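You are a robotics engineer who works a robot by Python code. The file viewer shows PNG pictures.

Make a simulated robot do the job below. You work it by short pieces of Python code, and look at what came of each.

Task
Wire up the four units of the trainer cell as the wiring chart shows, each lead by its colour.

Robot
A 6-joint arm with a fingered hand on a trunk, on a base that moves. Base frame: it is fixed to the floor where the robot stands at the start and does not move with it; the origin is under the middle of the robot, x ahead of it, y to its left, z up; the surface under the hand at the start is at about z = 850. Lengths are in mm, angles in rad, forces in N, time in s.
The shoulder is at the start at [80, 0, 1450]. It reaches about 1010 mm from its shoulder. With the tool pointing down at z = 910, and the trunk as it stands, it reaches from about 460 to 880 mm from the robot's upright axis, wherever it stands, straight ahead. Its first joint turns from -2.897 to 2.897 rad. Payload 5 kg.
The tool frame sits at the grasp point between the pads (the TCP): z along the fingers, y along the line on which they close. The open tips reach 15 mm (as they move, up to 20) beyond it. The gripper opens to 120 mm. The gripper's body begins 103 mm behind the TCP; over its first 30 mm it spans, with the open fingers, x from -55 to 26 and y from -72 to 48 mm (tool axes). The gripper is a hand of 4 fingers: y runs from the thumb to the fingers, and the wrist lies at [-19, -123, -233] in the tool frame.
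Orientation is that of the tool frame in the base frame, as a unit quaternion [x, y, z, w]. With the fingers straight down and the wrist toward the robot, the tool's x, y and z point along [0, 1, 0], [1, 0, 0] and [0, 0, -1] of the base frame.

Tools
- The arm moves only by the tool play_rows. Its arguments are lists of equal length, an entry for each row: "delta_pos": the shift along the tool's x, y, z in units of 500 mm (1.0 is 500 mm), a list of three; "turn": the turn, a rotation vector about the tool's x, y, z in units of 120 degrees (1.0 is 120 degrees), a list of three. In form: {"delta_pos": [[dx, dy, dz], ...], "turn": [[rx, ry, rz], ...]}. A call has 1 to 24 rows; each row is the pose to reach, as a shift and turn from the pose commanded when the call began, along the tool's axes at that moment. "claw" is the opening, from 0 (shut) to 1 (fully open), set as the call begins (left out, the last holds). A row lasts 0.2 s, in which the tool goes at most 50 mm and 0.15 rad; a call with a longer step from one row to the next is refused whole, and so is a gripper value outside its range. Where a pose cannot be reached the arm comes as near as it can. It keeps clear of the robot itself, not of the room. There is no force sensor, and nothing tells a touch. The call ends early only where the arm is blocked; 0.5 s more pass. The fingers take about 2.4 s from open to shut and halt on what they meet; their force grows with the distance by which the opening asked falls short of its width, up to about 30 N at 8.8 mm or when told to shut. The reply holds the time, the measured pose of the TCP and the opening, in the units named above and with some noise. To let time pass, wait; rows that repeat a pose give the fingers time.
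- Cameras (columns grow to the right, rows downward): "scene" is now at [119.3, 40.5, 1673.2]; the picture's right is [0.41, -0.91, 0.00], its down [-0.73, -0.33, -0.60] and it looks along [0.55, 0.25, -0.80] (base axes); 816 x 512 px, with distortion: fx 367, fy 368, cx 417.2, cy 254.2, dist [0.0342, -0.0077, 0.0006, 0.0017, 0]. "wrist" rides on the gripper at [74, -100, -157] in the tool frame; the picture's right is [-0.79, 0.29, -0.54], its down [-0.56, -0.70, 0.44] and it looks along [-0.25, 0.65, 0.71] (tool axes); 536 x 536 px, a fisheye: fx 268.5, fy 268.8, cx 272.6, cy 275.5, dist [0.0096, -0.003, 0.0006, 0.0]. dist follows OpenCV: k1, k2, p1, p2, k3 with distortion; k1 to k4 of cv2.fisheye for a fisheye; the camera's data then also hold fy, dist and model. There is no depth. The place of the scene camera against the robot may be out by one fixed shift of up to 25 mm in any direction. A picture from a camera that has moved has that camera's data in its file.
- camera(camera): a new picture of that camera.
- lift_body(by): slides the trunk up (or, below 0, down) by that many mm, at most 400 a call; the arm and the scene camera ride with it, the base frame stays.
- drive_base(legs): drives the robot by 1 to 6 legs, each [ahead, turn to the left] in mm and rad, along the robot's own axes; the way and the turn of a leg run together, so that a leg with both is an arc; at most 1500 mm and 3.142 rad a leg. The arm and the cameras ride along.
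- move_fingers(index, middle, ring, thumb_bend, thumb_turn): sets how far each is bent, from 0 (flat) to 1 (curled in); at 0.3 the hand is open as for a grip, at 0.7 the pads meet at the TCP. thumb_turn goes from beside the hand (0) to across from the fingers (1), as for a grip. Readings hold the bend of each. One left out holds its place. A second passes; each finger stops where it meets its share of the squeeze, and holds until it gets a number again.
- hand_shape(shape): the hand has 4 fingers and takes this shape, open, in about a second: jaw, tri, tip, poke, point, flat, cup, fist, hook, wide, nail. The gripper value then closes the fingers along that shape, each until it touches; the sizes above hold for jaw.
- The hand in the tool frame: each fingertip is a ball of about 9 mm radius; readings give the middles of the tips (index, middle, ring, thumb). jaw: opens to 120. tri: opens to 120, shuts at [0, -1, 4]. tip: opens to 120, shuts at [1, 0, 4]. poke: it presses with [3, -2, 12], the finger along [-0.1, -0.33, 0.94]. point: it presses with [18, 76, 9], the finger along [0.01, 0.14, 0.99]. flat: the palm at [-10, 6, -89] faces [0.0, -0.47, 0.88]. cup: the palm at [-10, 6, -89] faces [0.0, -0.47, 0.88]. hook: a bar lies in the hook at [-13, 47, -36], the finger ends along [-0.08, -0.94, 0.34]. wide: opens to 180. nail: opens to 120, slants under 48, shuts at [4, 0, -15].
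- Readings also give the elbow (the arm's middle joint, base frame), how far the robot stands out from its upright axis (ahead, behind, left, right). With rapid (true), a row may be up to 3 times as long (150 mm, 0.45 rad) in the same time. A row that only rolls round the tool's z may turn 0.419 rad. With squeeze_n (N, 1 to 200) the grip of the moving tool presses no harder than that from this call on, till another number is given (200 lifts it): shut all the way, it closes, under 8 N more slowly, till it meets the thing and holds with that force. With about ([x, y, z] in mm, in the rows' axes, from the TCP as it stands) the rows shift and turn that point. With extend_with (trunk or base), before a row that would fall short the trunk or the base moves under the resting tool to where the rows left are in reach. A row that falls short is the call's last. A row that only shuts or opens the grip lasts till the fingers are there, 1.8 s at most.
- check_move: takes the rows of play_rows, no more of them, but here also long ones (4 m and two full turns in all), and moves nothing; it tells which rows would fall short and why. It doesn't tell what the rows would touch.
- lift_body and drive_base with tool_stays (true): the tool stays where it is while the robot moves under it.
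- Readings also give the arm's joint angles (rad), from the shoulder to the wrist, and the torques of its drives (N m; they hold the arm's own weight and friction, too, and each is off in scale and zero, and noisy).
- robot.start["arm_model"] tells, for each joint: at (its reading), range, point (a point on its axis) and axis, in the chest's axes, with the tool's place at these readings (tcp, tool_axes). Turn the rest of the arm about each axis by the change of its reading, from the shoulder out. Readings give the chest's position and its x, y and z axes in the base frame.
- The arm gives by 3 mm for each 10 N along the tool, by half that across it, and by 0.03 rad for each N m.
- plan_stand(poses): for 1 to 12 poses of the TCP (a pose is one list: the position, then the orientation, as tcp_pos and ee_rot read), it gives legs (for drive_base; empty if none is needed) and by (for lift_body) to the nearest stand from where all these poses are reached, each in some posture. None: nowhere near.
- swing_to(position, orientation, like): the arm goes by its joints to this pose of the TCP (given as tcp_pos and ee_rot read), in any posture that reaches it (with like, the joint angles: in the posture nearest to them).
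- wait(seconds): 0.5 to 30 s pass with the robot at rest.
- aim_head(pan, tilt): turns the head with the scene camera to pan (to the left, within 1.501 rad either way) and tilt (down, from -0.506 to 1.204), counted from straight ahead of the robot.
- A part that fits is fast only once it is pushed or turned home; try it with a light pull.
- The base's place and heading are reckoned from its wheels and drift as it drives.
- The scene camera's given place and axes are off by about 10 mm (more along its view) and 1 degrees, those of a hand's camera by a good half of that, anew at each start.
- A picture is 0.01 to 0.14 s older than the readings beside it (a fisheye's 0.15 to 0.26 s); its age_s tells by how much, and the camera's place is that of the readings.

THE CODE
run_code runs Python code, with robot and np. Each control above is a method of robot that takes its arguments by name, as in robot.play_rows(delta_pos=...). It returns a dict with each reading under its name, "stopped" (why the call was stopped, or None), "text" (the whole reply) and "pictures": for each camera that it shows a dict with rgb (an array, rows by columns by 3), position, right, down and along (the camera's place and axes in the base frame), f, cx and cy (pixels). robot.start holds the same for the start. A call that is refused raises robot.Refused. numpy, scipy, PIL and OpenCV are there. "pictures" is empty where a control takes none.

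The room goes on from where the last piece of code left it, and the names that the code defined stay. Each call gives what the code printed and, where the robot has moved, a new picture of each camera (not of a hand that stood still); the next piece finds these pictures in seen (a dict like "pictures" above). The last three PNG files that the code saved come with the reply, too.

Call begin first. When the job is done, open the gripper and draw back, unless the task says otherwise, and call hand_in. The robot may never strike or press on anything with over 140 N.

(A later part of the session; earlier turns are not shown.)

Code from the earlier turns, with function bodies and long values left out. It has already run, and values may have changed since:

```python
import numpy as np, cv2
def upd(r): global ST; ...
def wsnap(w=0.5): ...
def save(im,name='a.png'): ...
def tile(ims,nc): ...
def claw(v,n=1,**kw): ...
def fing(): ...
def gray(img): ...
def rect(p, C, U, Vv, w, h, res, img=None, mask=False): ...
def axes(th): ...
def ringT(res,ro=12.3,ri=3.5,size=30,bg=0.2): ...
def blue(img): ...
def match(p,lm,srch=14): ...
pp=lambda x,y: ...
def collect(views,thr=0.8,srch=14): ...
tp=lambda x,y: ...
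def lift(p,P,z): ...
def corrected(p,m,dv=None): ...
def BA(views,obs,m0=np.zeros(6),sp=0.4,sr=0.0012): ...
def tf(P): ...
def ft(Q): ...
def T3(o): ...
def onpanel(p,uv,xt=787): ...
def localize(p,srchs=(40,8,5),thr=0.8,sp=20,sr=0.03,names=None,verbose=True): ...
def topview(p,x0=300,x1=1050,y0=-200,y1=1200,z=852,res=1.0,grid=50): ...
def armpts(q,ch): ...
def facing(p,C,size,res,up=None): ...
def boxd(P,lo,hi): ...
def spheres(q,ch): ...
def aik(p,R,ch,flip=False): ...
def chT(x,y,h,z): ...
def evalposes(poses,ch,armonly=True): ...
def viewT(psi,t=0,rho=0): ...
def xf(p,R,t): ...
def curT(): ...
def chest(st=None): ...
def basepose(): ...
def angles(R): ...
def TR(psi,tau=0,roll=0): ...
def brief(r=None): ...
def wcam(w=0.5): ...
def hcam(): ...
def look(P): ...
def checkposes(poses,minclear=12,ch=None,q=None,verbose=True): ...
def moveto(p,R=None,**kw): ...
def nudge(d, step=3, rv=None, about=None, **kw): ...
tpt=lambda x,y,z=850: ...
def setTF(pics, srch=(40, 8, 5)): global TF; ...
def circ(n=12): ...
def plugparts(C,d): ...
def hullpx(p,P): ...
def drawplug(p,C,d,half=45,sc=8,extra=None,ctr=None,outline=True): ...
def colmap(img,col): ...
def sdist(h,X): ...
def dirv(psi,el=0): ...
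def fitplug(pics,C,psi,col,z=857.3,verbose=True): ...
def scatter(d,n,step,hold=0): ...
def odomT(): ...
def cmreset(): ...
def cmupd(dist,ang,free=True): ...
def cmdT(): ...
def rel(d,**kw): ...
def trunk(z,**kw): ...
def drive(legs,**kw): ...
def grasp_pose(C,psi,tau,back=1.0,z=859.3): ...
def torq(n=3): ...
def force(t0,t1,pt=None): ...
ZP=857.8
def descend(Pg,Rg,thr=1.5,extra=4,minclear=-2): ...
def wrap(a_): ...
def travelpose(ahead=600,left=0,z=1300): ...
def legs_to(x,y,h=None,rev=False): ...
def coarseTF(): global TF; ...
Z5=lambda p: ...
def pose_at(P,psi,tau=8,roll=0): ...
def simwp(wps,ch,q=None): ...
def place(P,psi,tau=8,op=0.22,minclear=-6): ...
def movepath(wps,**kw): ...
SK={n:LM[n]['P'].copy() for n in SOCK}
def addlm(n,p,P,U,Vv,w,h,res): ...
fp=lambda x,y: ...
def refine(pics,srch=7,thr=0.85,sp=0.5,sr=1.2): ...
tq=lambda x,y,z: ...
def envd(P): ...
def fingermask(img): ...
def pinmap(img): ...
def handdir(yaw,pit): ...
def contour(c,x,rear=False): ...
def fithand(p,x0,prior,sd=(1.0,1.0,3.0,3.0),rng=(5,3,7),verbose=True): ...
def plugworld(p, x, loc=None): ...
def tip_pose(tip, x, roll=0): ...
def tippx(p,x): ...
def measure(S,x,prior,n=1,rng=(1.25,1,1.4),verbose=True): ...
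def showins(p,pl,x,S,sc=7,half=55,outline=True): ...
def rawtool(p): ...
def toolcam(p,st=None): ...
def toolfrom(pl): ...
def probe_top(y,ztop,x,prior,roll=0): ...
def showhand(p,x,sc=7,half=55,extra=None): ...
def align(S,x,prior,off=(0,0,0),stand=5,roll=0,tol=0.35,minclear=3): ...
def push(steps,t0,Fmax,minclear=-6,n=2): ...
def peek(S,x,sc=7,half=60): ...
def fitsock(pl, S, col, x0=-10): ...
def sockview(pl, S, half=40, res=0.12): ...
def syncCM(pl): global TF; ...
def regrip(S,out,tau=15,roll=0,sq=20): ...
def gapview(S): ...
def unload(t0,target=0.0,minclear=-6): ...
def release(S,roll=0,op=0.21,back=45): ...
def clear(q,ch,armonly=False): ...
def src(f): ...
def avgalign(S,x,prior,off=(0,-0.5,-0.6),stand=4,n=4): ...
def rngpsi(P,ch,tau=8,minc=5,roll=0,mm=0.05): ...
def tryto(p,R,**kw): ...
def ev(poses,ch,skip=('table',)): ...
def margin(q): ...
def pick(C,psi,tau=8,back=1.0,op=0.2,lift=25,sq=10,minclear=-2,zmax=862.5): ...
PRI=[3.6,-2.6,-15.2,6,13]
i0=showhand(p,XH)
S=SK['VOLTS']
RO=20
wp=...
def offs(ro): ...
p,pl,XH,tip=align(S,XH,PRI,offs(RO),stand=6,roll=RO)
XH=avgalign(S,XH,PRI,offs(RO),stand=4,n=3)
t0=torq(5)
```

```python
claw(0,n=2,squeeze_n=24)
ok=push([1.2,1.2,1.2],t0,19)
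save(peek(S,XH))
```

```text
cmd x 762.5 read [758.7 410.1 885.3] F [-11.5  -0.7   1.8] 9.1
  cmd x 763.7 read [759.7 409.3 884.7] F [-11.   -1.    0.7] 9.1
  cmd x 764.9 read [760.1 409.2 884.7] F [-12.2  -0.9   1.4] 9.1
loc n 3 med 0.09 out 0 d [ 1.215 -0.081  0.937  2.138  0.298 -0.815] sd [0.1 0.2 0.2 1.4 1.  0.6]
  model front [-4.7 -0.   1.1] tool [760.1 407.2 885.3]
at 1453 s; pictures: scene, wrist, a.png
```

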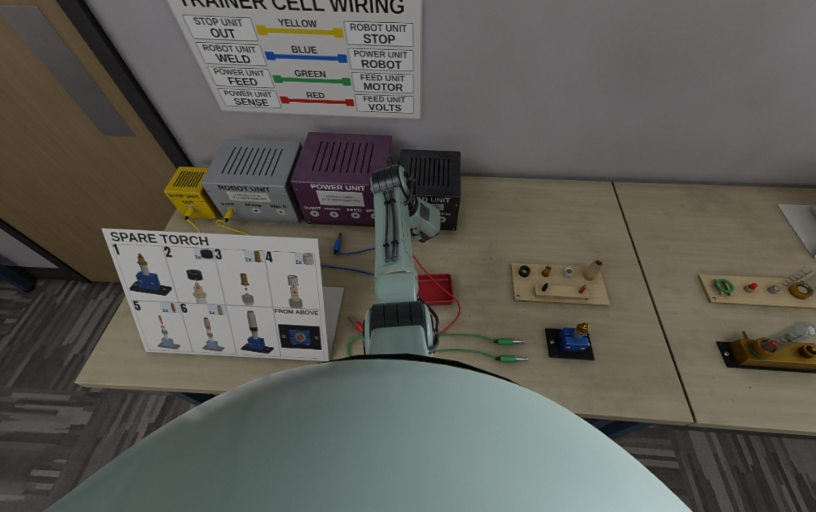

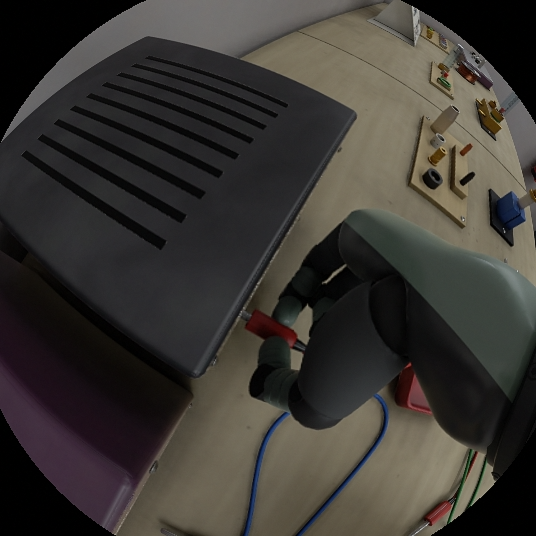

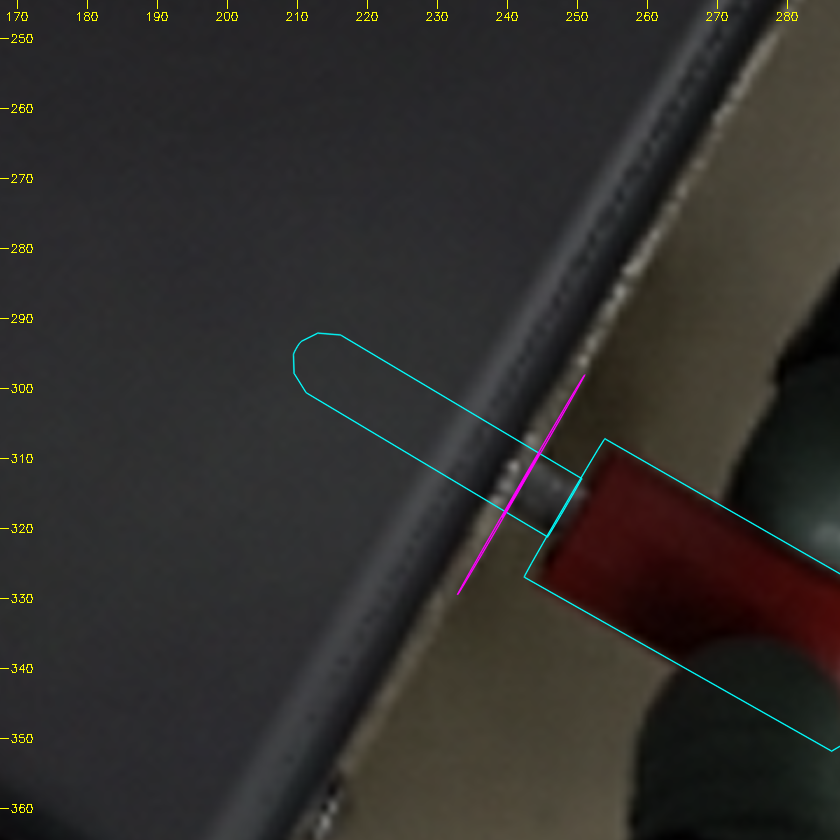

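```python
ok=push([2,2,1.5,1.5,1.2,1.2,1.2,1.2],t0,16)
save(peek(S,XH))
```

```text
cmd x 766.9 read [761.8 407.7 885.7] F [-13.6   0.3   2.1] 9.1
  cmd x 768.9 read [763.2 407.9 885.5] F [-12.1  -0.8   1.9] 9.1
  cmd x 770.4 read [766.3 410.5 885.3] F [-12.8  -1.    1.6] 9.1
  cmd x 771.9 read [766.5 410.4 885.6] F [-14.7   0.2   0.8] 9.0
  cmd x 773.1 read [767.4 409.9 886. ] F [-15.8   0.7   2.1] 9.3
  cmd x 774.3 read [767.7 410.1 886. ] F [-16.9  -0.8   0.9] 9.3
loc n 3 med 0.06 out 0 d [ 0.734 -1.995 -0.005  0.967  0.021  0.379] sd [0.1 0.2 0.2 1.2 0.9 0.6]
  model front [ 2.8 -0.5  0.9] tool [767.6 406.9 885.2]
at 1460 s; pictures: scene, wrist, a.png
```

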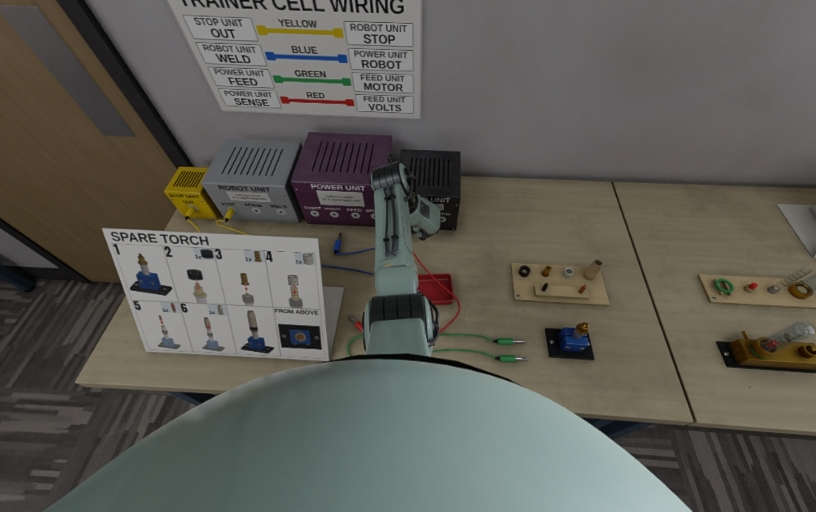

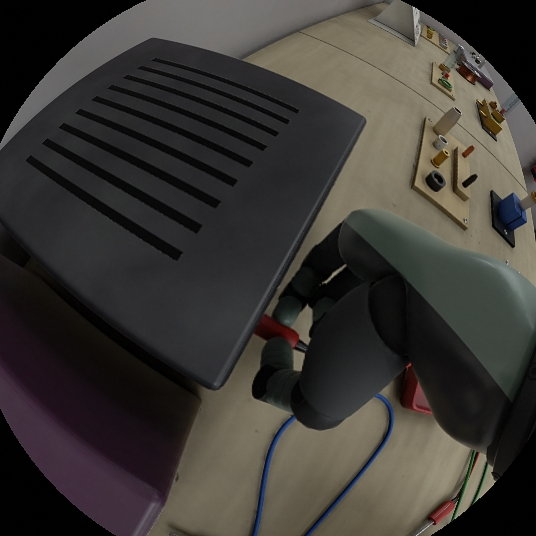

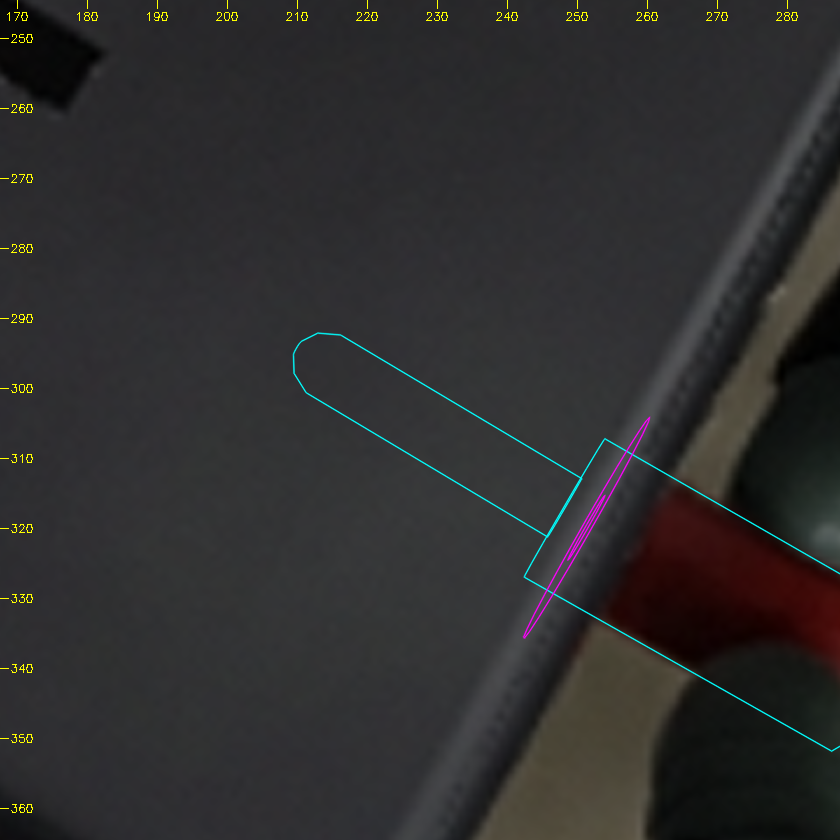

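```python
unload(t0,3.0); print(curT()[0]); rel((1,0,0),step=1.5,minclear=-6,free=False)
release(S)
save(gapview(S))
```

```text
unloaded to [ 2.6 -1.5  0.5]
[763.341 409.243 886.592]
  tool [717.  395.8 914.4] cmd [716.2 398.1 915.4]
at 1478 s; pictures: scene, wrist, a.png
```

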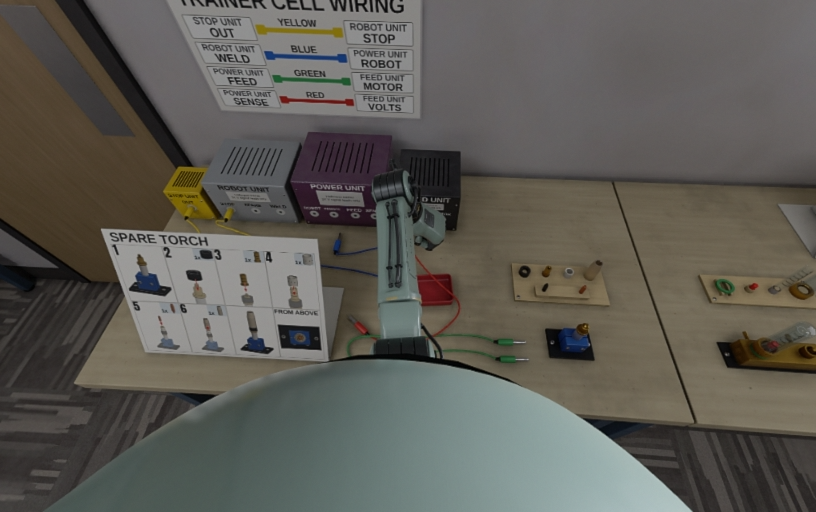

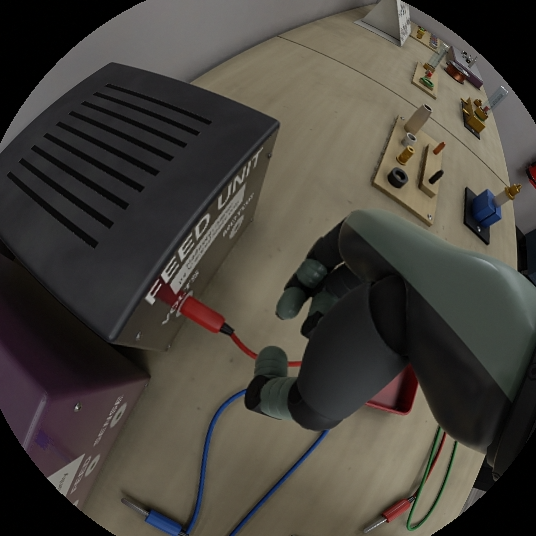

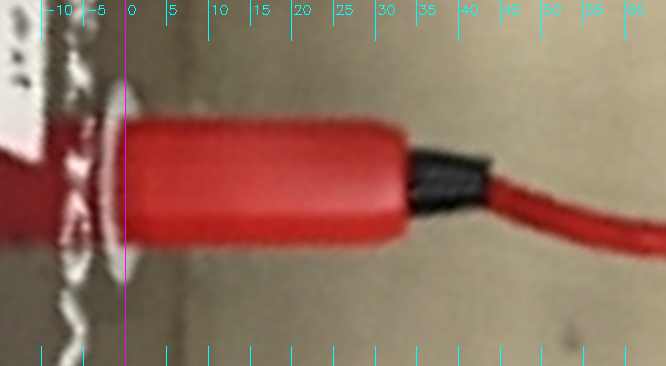

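```python
movepath([pose_at((680,360,980),20,10,15),pose_at((600,260,1010),80,8),pose_at((500,150,1020),110,5)],step=25,minclear=5)
wa=wcam(); pa=localize(wa,(4,3),sp=1.0,sr=0.002) or wa; h=hcam()
save(tile([topview(pa,300,800,60,720,856,0.7),topview(h,300,800,60,720,856,0.7)],2))
```

```text
loc n 27 med 0.06 out 0 d [-0.658 -0.812  0.968 -1.04  -0.181 -0.51 ] sd [0.2 0.2 0.3 0.4 0.5 0.3]
at 1483 s; pictures: scene, wrist, a.png
```

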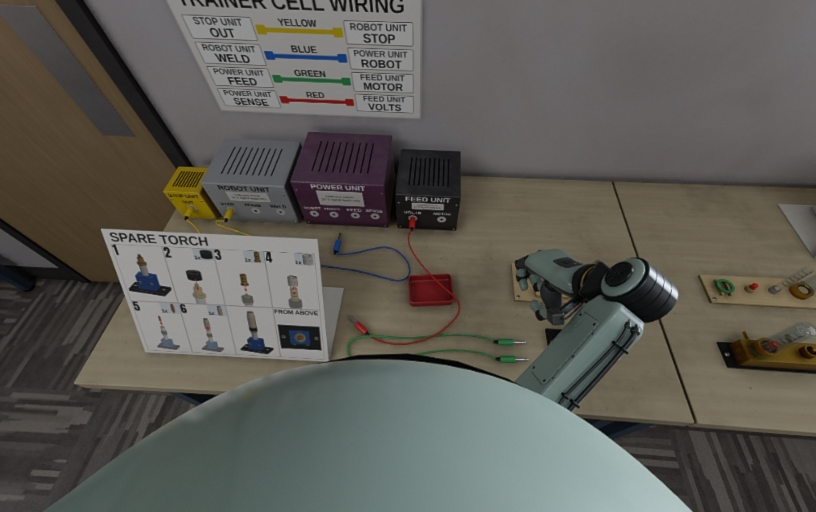

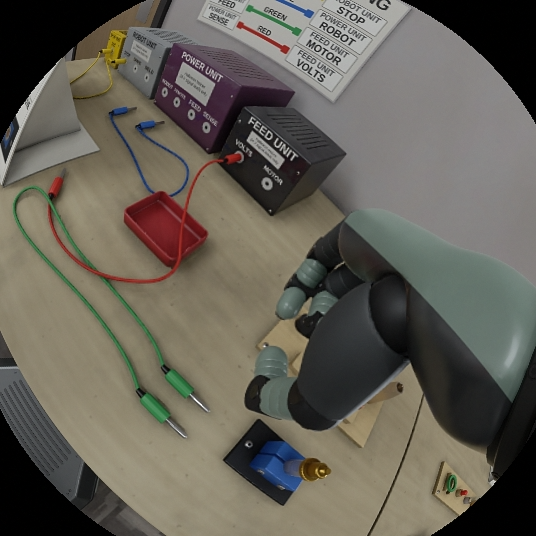

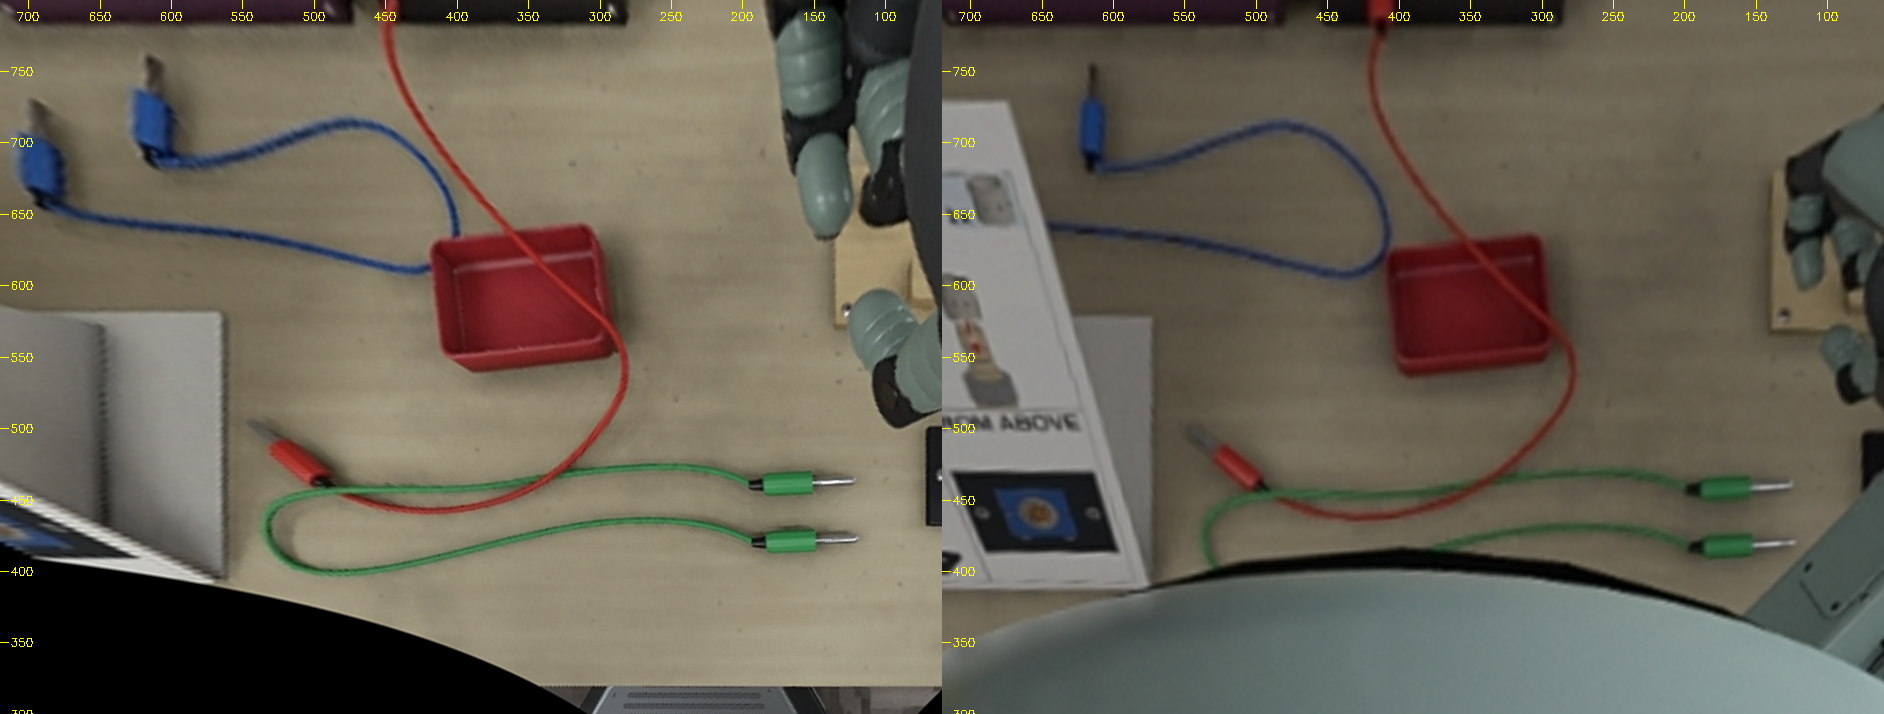

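```python
g1=fitplug([pa],(461,167),-88,'g',z=ZP); g2=fitplug([pa],(422,165),-88,'g',z=ZP)
for st in [(12,358,0,1476),(12,358,0,1550),(-20,358,0,1500)]:
    ch=chT(*st); print(st)
    print('  g2 rev',ev([pose_at(g2[0]+[dx,0,dz],92,3) for dz in (1,45) for dx in (0,-25)],ch),'g1 rev',ev([pose_at(g1[0]+[0,0,dz],92,3) for dz in (1,45)],ch))
    for P in [(500,190),(540,205),(600,210),(660,225)]:
        print('  ',P,'rev',[(ps_,ev([pose_at((*P,z),ps_,3) for z in (859,904)],ch)) for ps_ in (150,170)],'nat',[(ps_,ev([pose_at((*P,z),ps_,13) for z in (859,900)],ch)) for ps_ in (-30,-10)])
```

```text
plug g [460.6 168.5 -87.3] rms 0.12
plug g [420.7 166.5 -87.4] rms 0.14
(12, 358, 0, 1476)
  g2 rev ((27.2, 'torch', 'hand4'), 0.06) g1 rev ((25.7, 'torch', 'hand2'), 0.16)
   (500, 190) rev [(150, ((22.3, 'torch', 'hand1'), 0.15)), (170, ((24.5, 'torch', 'hand0'), 0.01))] nat [(-30, ((50.6, 'tray', 'hand7'), 0.16)), (-10, ((59.1, 'tray', 'hand7'), 0.22))]
   (540, 205) rev [(150, ((35.2, 'torch', 'hand0'), 0.22)), (170, ((21.6, 'board', 'hand7'), 0.08))] nat [(-30, ((29.9, 'tray', 'hand7'), 0.16)), (-10, ((30.1, 'tray', 'hand7'), 0.32))]
   (600, 210) rev [(150, ((12.0, 'board', 'hand7'), 0.32)), (170, ((8.8, 'board', 'hand7'), 0.19))] nat [(-30, ((23.0, 'board', 'hand9'), 0.2)), (-10, ((17.3, 'board', 'hand9'), 0.39))]
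   (660, 225) rev [(150, ((27.0, 'board', 'hand7'), 0.44)), (170, (None, -1))] nat [(-30, ((32.4, 'feed', 'hand15'), 0.26)), (-10, ((22.1, 'tray', 'hand7'), 0.42))]
(12, 358, 0, 1550)
  g2 rev ((27.2, 'torch', 'hand4'), 0.06) g1 rev ((25.8, 'torch', 'hand2'), 0.16)
   (500, 190) rev [(150, ((22.4, 'torch', 'hand1'), 0.33)), (170, ((24.5, 'torch', 'hand0'), 0.2))] nat [(-30, ((50.6, 'tray', 'hand7'), 0.33)), (-10, ((59.0, 'tray', 'hand7'), 0.22))]
   (540, 205) rev [(150, ((35.2, 'torch', 'hand0'), 0.4)), (170, ((21.6, 'board', 'hand7'), 0.27))] nat [(-30, ((29.8, 'tray', 'hand7'), 0.33)), (-10, ((30.0, 'tray', 'hand7'), 0.32))]
   (600, 210) rev [(150, ((12.1, 'board', 'hand7'), 0.43)), (170, (None, -1))] nat [(-30, ((23.0, 'board', 'hand9'), 0.38)), (-10, ((17.4, 'board', 'hand9'), 0.48))]
   (660, 225) rev [(150, (None, -1)), (170, (None, -1))] nat [(-30, ((32.4, 'feed', 'hand15'), 0.14)), (-10, ((22.0, 'tray', 'hand7'), 0.58))]
(-20, 358, 0, 1500)
  g2 rev ((27.2, 'torch', 'hand4'), 0.11) g1 rev ((25.7, 'torch', 'hand2'), 0.22)
   (500, 190) rev [(150, ((22.3, 'torch', 'hand1'), 0.26)), (170, ((24.5, 'torch', 'hand0'), 0.12))] nat [(-30, ((50.6, 'tray', 'hand7'), 0.23)), (-10, ((59.1, 'tray', 'hand7'), 0.3))]
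   (540, 205) rev [(150, ((35.2, 'torch', 'hand0'), 0.32)), (170, ((21.6, 'board', 'hand7'), 0.2))] nat [(-30, ((29.9, 'tray', 'hand7'), 0.23)), (-10, ((30.1, 'tray', 'hand7'), 0.39))]
   (600, 210) rev [(150, ((12.0, 'board', 'hand7'), 0.44)), (170, ((8.8, 'board', 'hand7'), 0.03))] nat [(-30, ((23.0, 'board', 'hand9'), 0.29)), (-10, ((17.3, 'board', 'hand9'), 0.47))]
   (660, 225) rev [(150, (None, -1)), (170, (None, -1))] nat [(-30, ((32.4, 'feed', 'hand15'), 0.25)), (-10, ((22.0, 'tray', 'hand7'), 0.52))]
at 1483 s; pictures: none, as the robot has not moved
```

```python
trunk(1505,tool_stays=True)
C,ps=g2
moveto(*pose_at((440,200,930),93,3),step=25,minclear=3)
w=wcam(); pl=localize(w,(4,3),sp=1.0,sr=0.002) or w; e=toolfrom(pl)[0]-cmdT()[0]; print(e)
ok=pick(C-[0.5*e[0],0.5*e[1],0],93,3,back=0,op=0.18,lift=8,minclear=-3)
if ok:
    place((C[0]-27,C[1]+3),88,3,op=0.2)
```

```text
loc n 13 med 0.03 out 0 d [ 0.182 -0.14   0.417  0.318  0.003 -0.873] sd [0.4 0.4 0.5 0.7 1.1 1. ]
[0.555 0.641 0.043]
  touch: ball z 870.2 F [-0.1  0.9  4.2] xy err [0. 0.]
too high, not closing
at 1496 s; pictures: scene, wrist, pick.png
```

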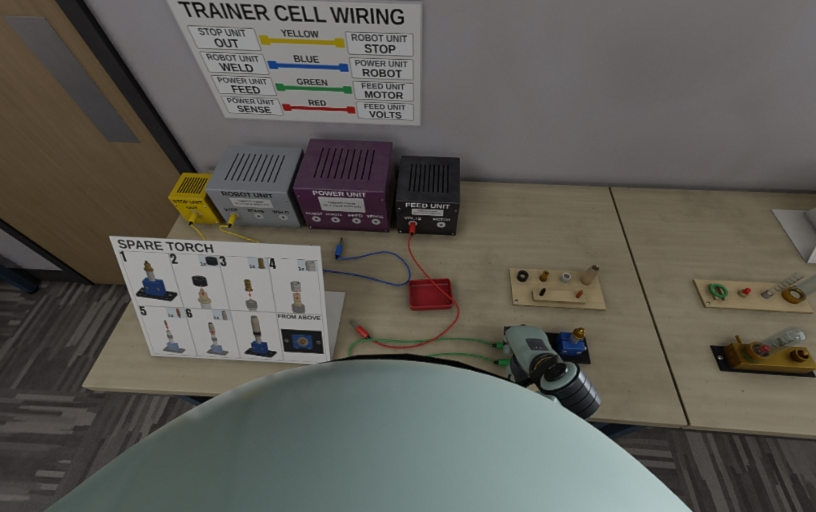

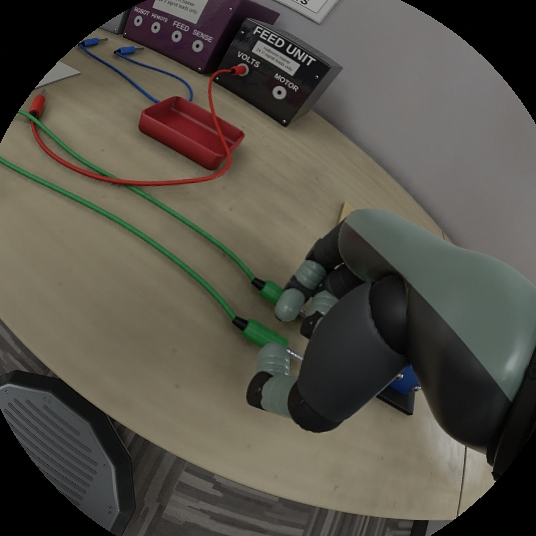

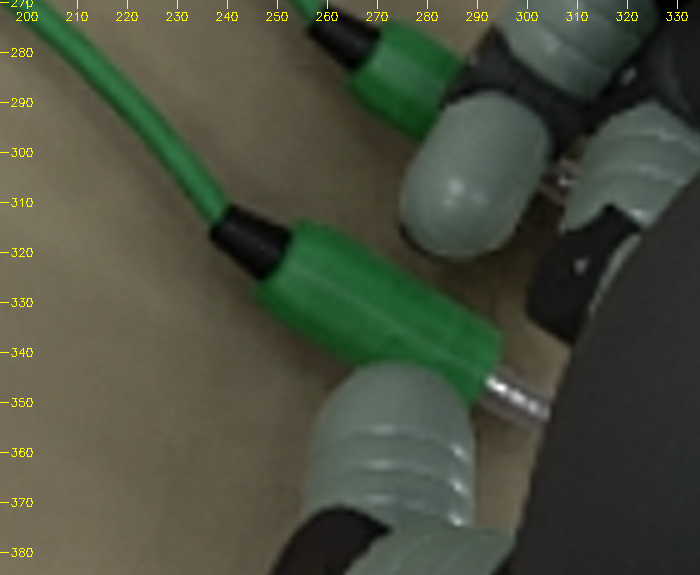

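```python
rel((0,0,30),step=10,minclear=-3); claw(0.03,n=3)
xm=(g1[0][0]+g2[0][0])/2; ym=166
print(ev([pose_at((xm+dx,ym,z),3,0) for z in (861,915) for dx in (0,-30)],chest()))
movepath([pose_at((450,190,925),50,0),pose_at((xm,ym,900),3,0),pose_at((xm,ym,880),3,0)],step=15,astep=0.12,minclear=0)
w=wcam(); fing(); a=fitplug([w],g1[0][:2],-87,'g',z=ZP); save(Z5(w))
```

```text
((37.5, 'torch', 'hand9'), 0.06)
check BAD (21.5, 'torch', 'hand12') margin -0.00 jump 0.19 [ 0.21 -0.14  0.    1.84 -0.62 -1.52  1.28]
Traceback (most recent call last):
  File "code147", line 4, in <module>
    movepath([pose_at((450,190,925),50,0),pose_at((xm,ym,900),3,0),pose_at((xm,ym,880),3,0)],step=15,astep=0.12,minclear=0)
    ~~~~~~~~^^^^^^^^^^^^^^^^^^^^^^^^^^^^^^^^^^^^^^^^^^^^^^^^^^^^^^^^^^^^^^^^^^^^^^^^^^^^^^^^^^^^^^^^^^^^^^^^^^^^^^^^^^^^^^^
  File "code58", line 5, in movepath
    if not ok and not kw.get('dry'): raise RuntimeError('move not done')
                                     ^^^^^^^^^^^^^^^^^^^^^^^^^^^^^^^^^^^
RuntimeError: move not done
at 1499 s; pictures: scene, wrist
```

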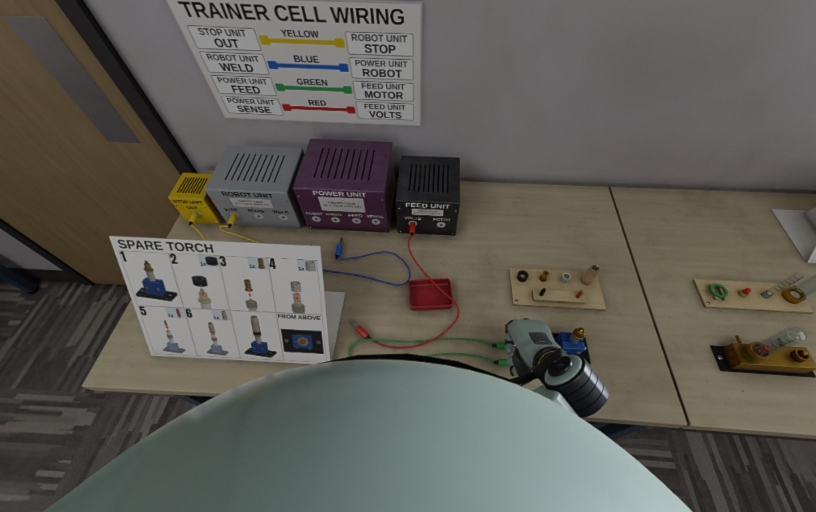

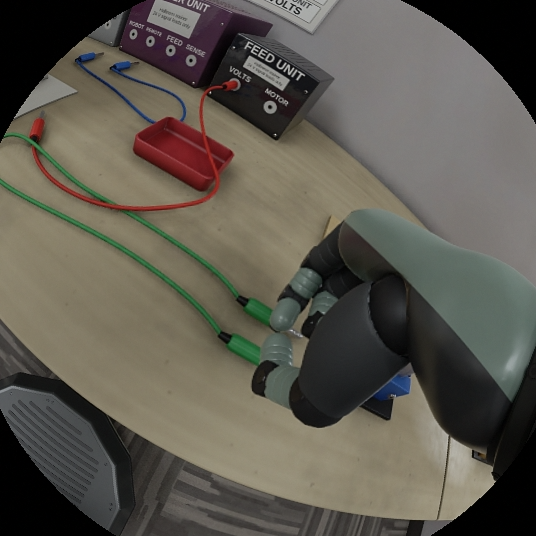

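```python
movepath([pose_at((505,200,915),90,0),pose_at((510,200,915),3,0),pose_at((xm,ym,900),3,0),pose_at((xm,ym,880),3,0)],step=15,astep=0.12,minclear=0)
w=wcam(); fing(); pl=localize(w,(4,3),sp=1.0,sr=0.002) or w; print(toolfrom(pl)[0]-cmdT()[0]); a=fitplug([w],g1[0][:2],-87,'g',z=ZP); save(Z5(w))
```

```text
nail 4.0 [0.74, 0.93, 0.95, 0.5, 1.0] [[5.1, 11.3, -13.8], [-11.9, -4.1, -54.4], [-32.7, -7.8, -65.8], [3.2, -11.6, -16.7]]
loc n 2 med 0.09 out 0 d [-0.367 -0.499  0.177  0.377 -1.3   -3.14 ] sd [0.6 0.4 0.4 1.8 1.9 2.2]
[-0.1   -2.768 -0.048]
plug g [461.9 168.  -86.6] rms 0.21
at 1506 s; pictures: scene, wrist, a.png
```

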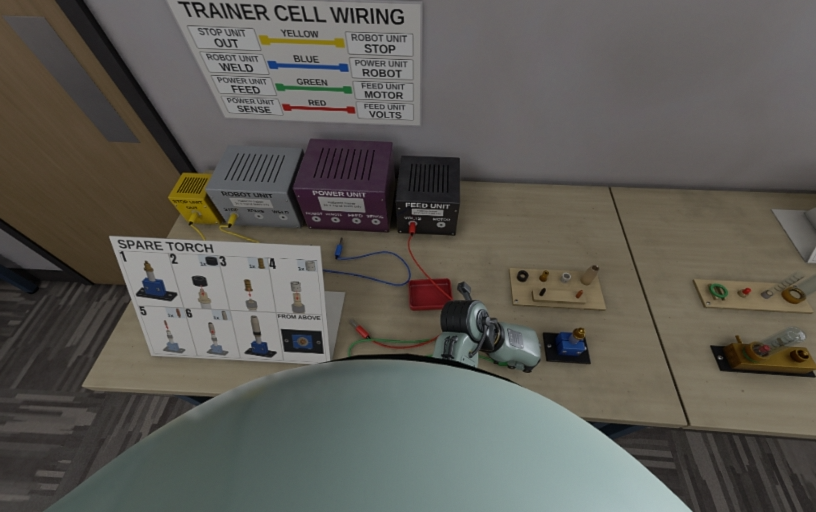

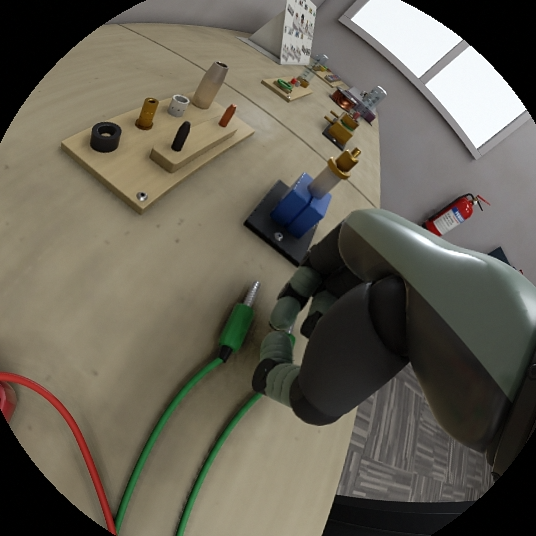

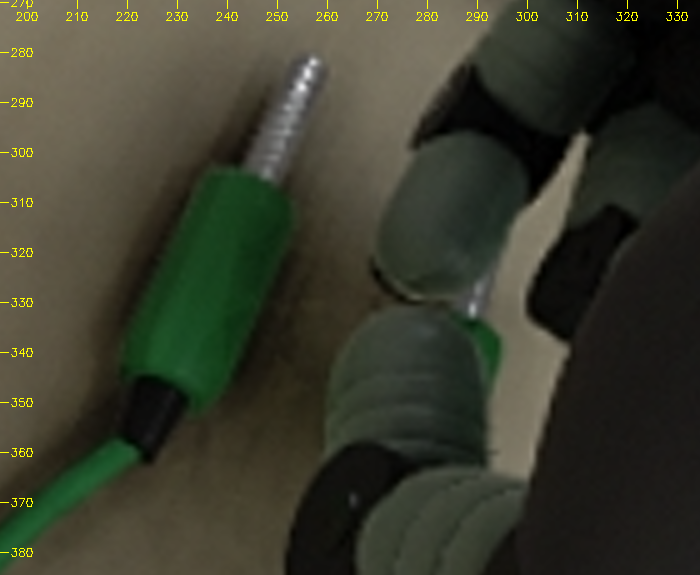

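```python
t0=torq(3)
for z in (872,867,863):
    moveto(*pose_at((xm+1,ym,z),3,0),step=3,minclear=-3,free=False); F=force(t0,torq(2)); print(z,F.round(1))
    if F[2]>2: break
if F[2]<=2: rel((-27,0,0),step=3,minclear=-3,free=False); rel((4,0,0),step=3,minclear=-3,free=False)
rel((0,0,40),step=8,minclear=-3)
claw(0.2,n=2)
movepath([pose_at((510,200,925),3,0),pose_at((505,150,945),93,3)],step=15,astep=0.12,minclear=0)
w=wcam(); pl=localize(w,(4,3),sp=1.0,sr=0.002) or w; print(toolfrom(pl)[0]-cmdT()[0])
save(topview(pl,340,560,80,360,857,0.4))
```

```text
872 [ 0.2  0.1 -0.2]
867 [0.  0.2 0.2]
863 [0.1 0.5 1. ]
loc n 12 med 0.03 out 0 d [ 0.264 -1.681  0.514 -0.019 -0.907  0.698] sd [0.2 0.3 0.3 0.6 0.9 0.5]
[-1.698 -0.213  0.756]
at 1522 s; pictures: scene, wrist, a.png
```

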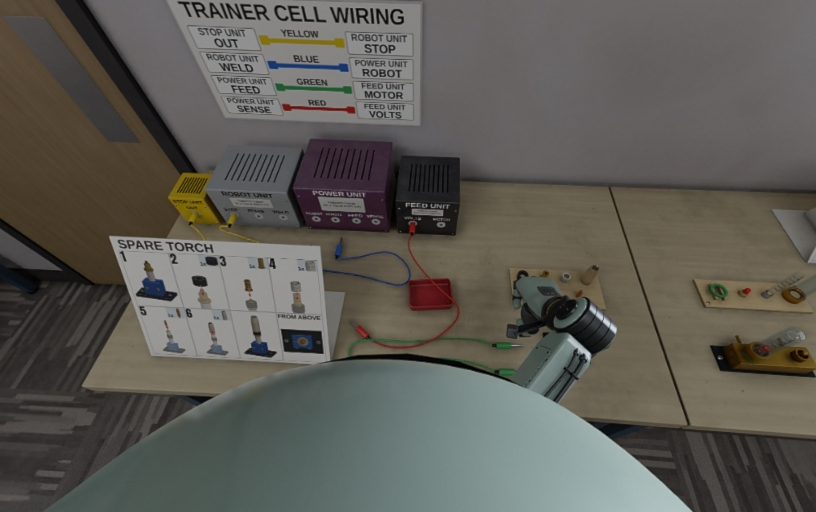

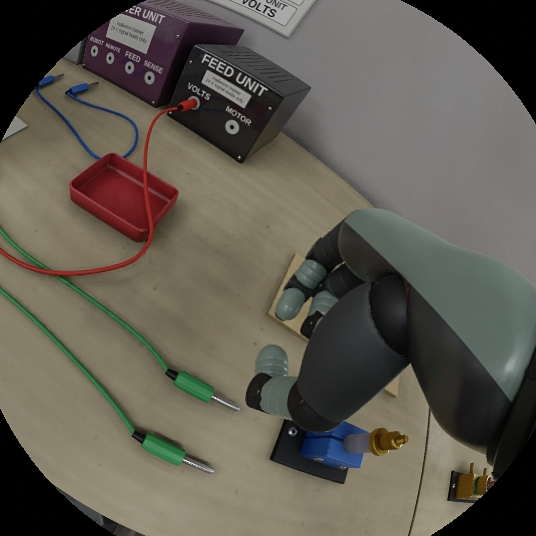

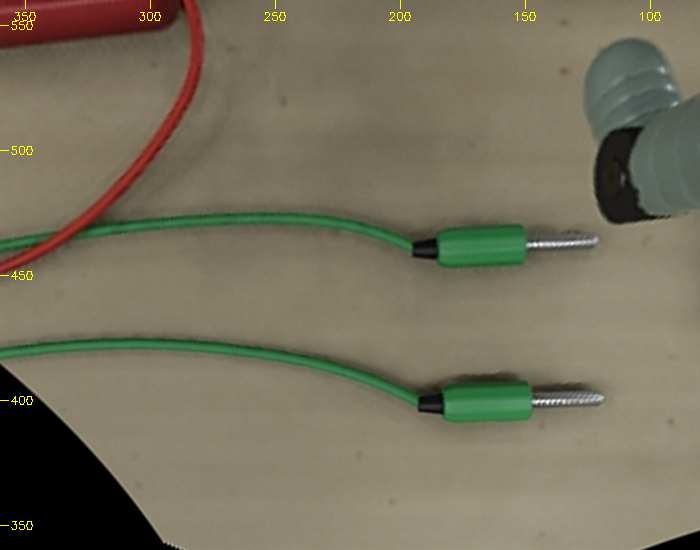

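```python
g1=fitplug([pl],(461,167),-88,'g',z=ZP); g2=fitplug([pl],(400,165),-88,'g',z=ZP)
moveto(*pose_at((465,175,915),93,3),step=20,minclear=0)
ok=pick(g1[0]+[0.8,0,0],93,3,back=0,op=0.2,lift=10,minclear=-3)
if ok:
    movepath([pose_at((500,185,870),125,3),pose_at((545,200,870),165,3)],step=10,astep=0.08,minclear=-2)
    place((545,200),165,3)
    movepath([pose_at((550,215,930),90,5),pose_at((530,170,940),0,13)],step=20,astep=0.12,minclear=0)
    w=wcam(); pl=localize(w,(4,3),sp=1.0,sr=0.002) or w; print(toolfrom(pl)[0]-cmdT()[0])
    save(topview(pl,380,660,80,360,857,0.4))
```

```text
plug g [460.8 168.1 -87.3] rms 0.11
plug g [399.  166.  -87.9] rms 0.13
  touch: ball z 859.8 F [ 0.  -0.1  1.5] xy err [0.9 1.8]
nail 10.0 [0.74, 1.0, 1.0, 0.48, 1.0] [[4.9, 12.6, -15.1], [-11.7, -1.9, -68.8], [-32.5, -4.7, -77.5], [2.4, -17.5, -16.5]]
  down at ball z 859.3 [0.1 0.2 1.4]
too few 1
[-1.132 -1.755  1.689]
at 1562 s; pictures: scene, wrist, pick.png, a.png
```

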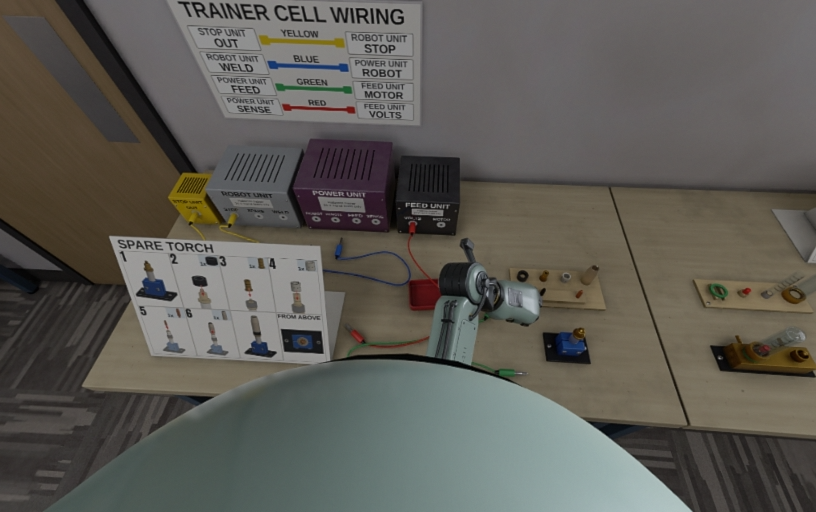

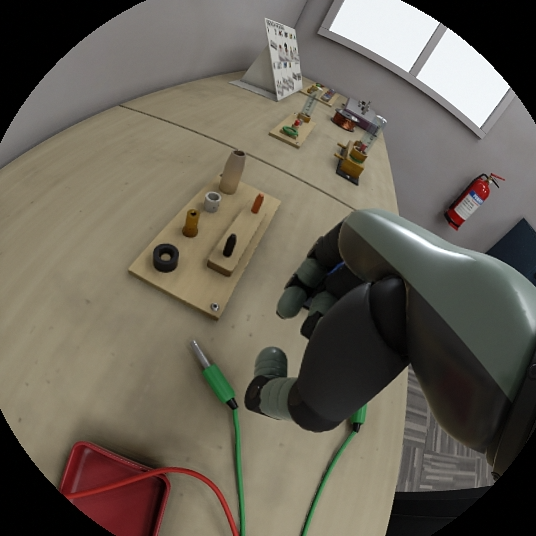

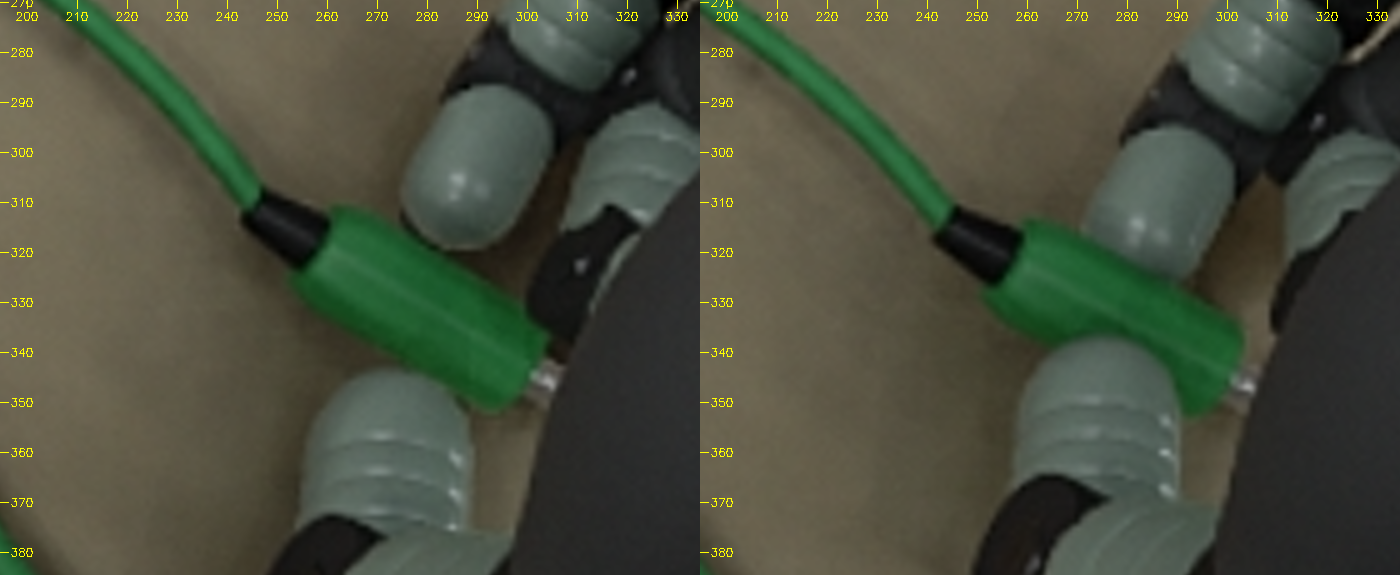

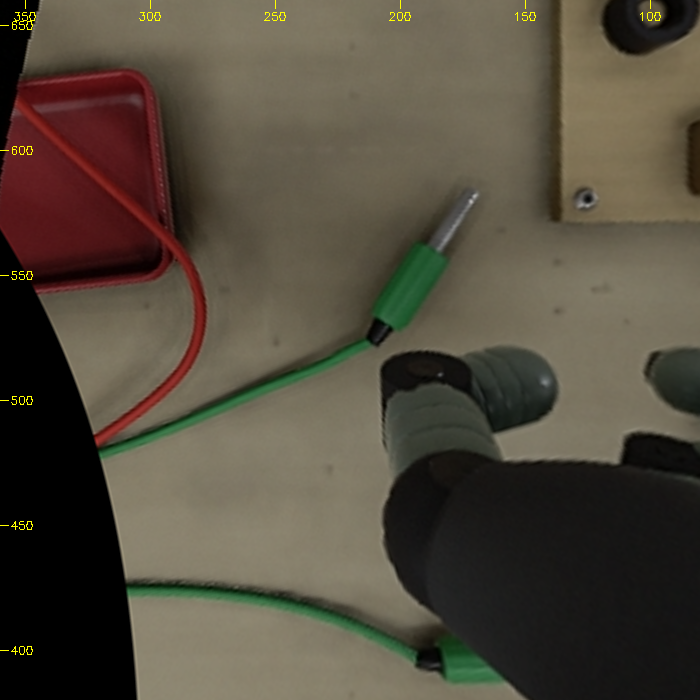

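```python
g1=fitplug([w],(544,196),-33,'g',z=ZP)
print(ev([grasp_pose(g1[0]+[0,0,0],-30,13,back=4,z=z) for z in (858.5,898.5)],chest()))
moveto(*pose_at((540,195,915),-30,13),step=15,minclear=0)
ok=pick(g1[0],g1[1]+2,13,back=4,op=0.2,lift=20,minclear=-3)
PRI=[3.6,-2.6,-15.2,0,13]
p=wcam(); XH=fithand(p,[8.5,-2.6,-14,0,13],PRI); save(showhand(p,XH))
```

```text
plug g [545.1 197.  -33.7] rms 0.11
((34.5, 'tray', 'hand7'), 0.23)
  touch: ball z 858.9 F [0.5 0.4 2.2] xy err [ 0.6 -1.4]
nail 9.3 [0.74, 1.0, 1.0, 0.48, 1.0] [[5.4, 12.1, -14.9], [-10.8, -3.4, -69.1], [-33.2, -4.3, -78.0], [2.4, -17.8, -17.0]]
hand fit [  7.6  -4.  -13.6  -2.3  13.8] tip [53.2 -5.9 -2.4] px [[248.1, 321.8], [206.6, 303.2]]
at 1583 s; pictures: scene, wrist, pick.png, a.png
```

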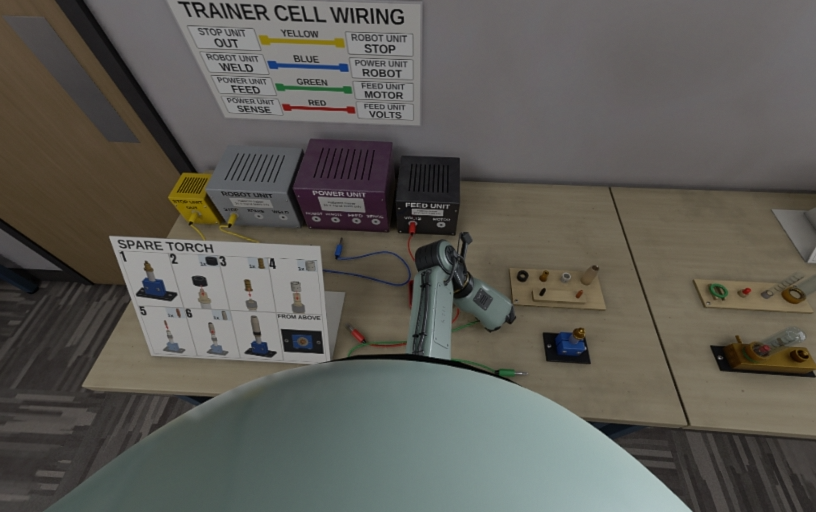

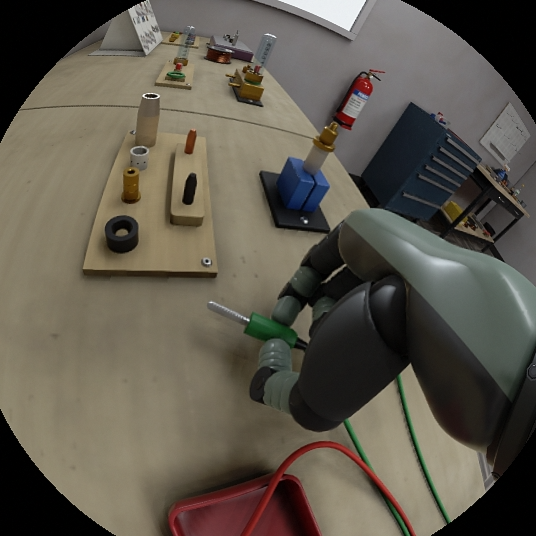

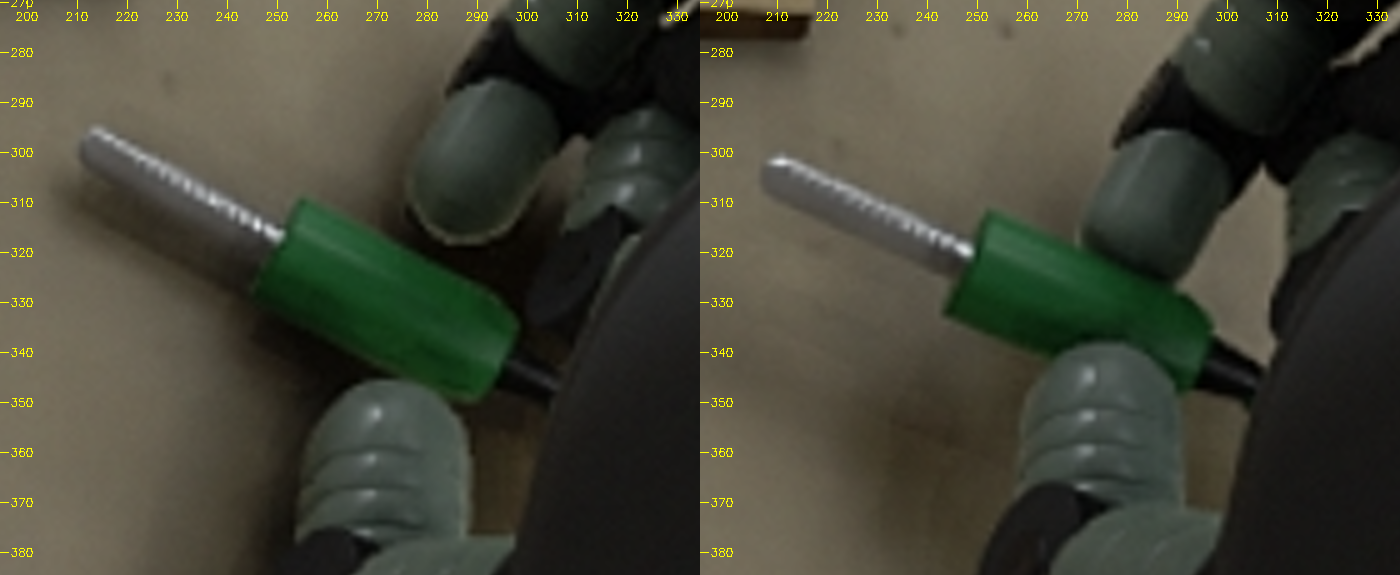

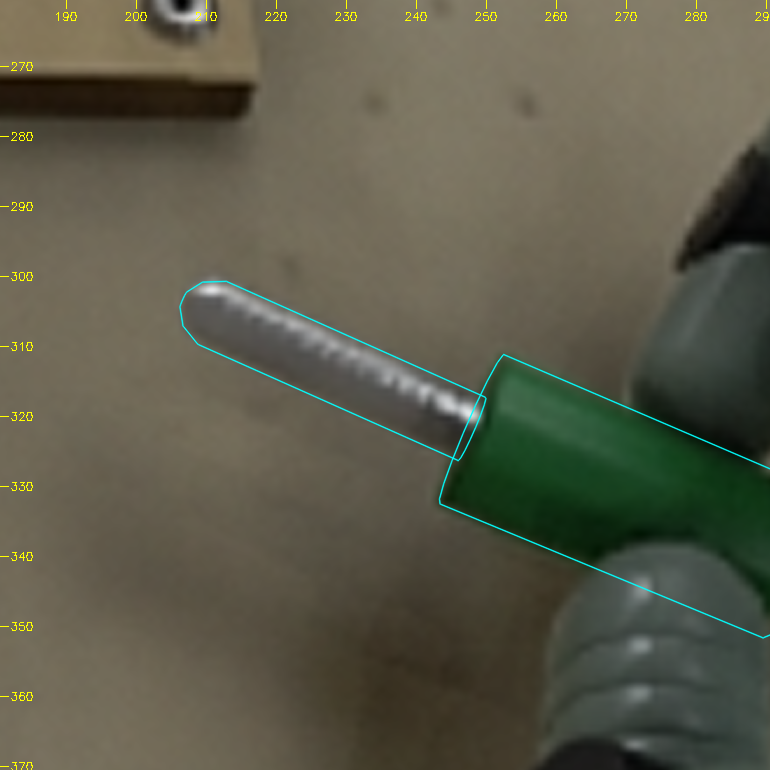

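```python
PRI=[3.6,-2.6,-15.2,-3,13]
S=SK['MOTOR']; RO=15
movepath([pose_at((590,210,890),-10,13,5),pose_at((650,215,895),0,13,10),pose_at((695,235,900),0,13,RO)],step=8,astep=0.06,minclear=0)
h=hcam(); save(topview(h,380,800,100,620,856,0.6))
```

```text
at 1588 s; pictures: scene, wrist, a.png
```

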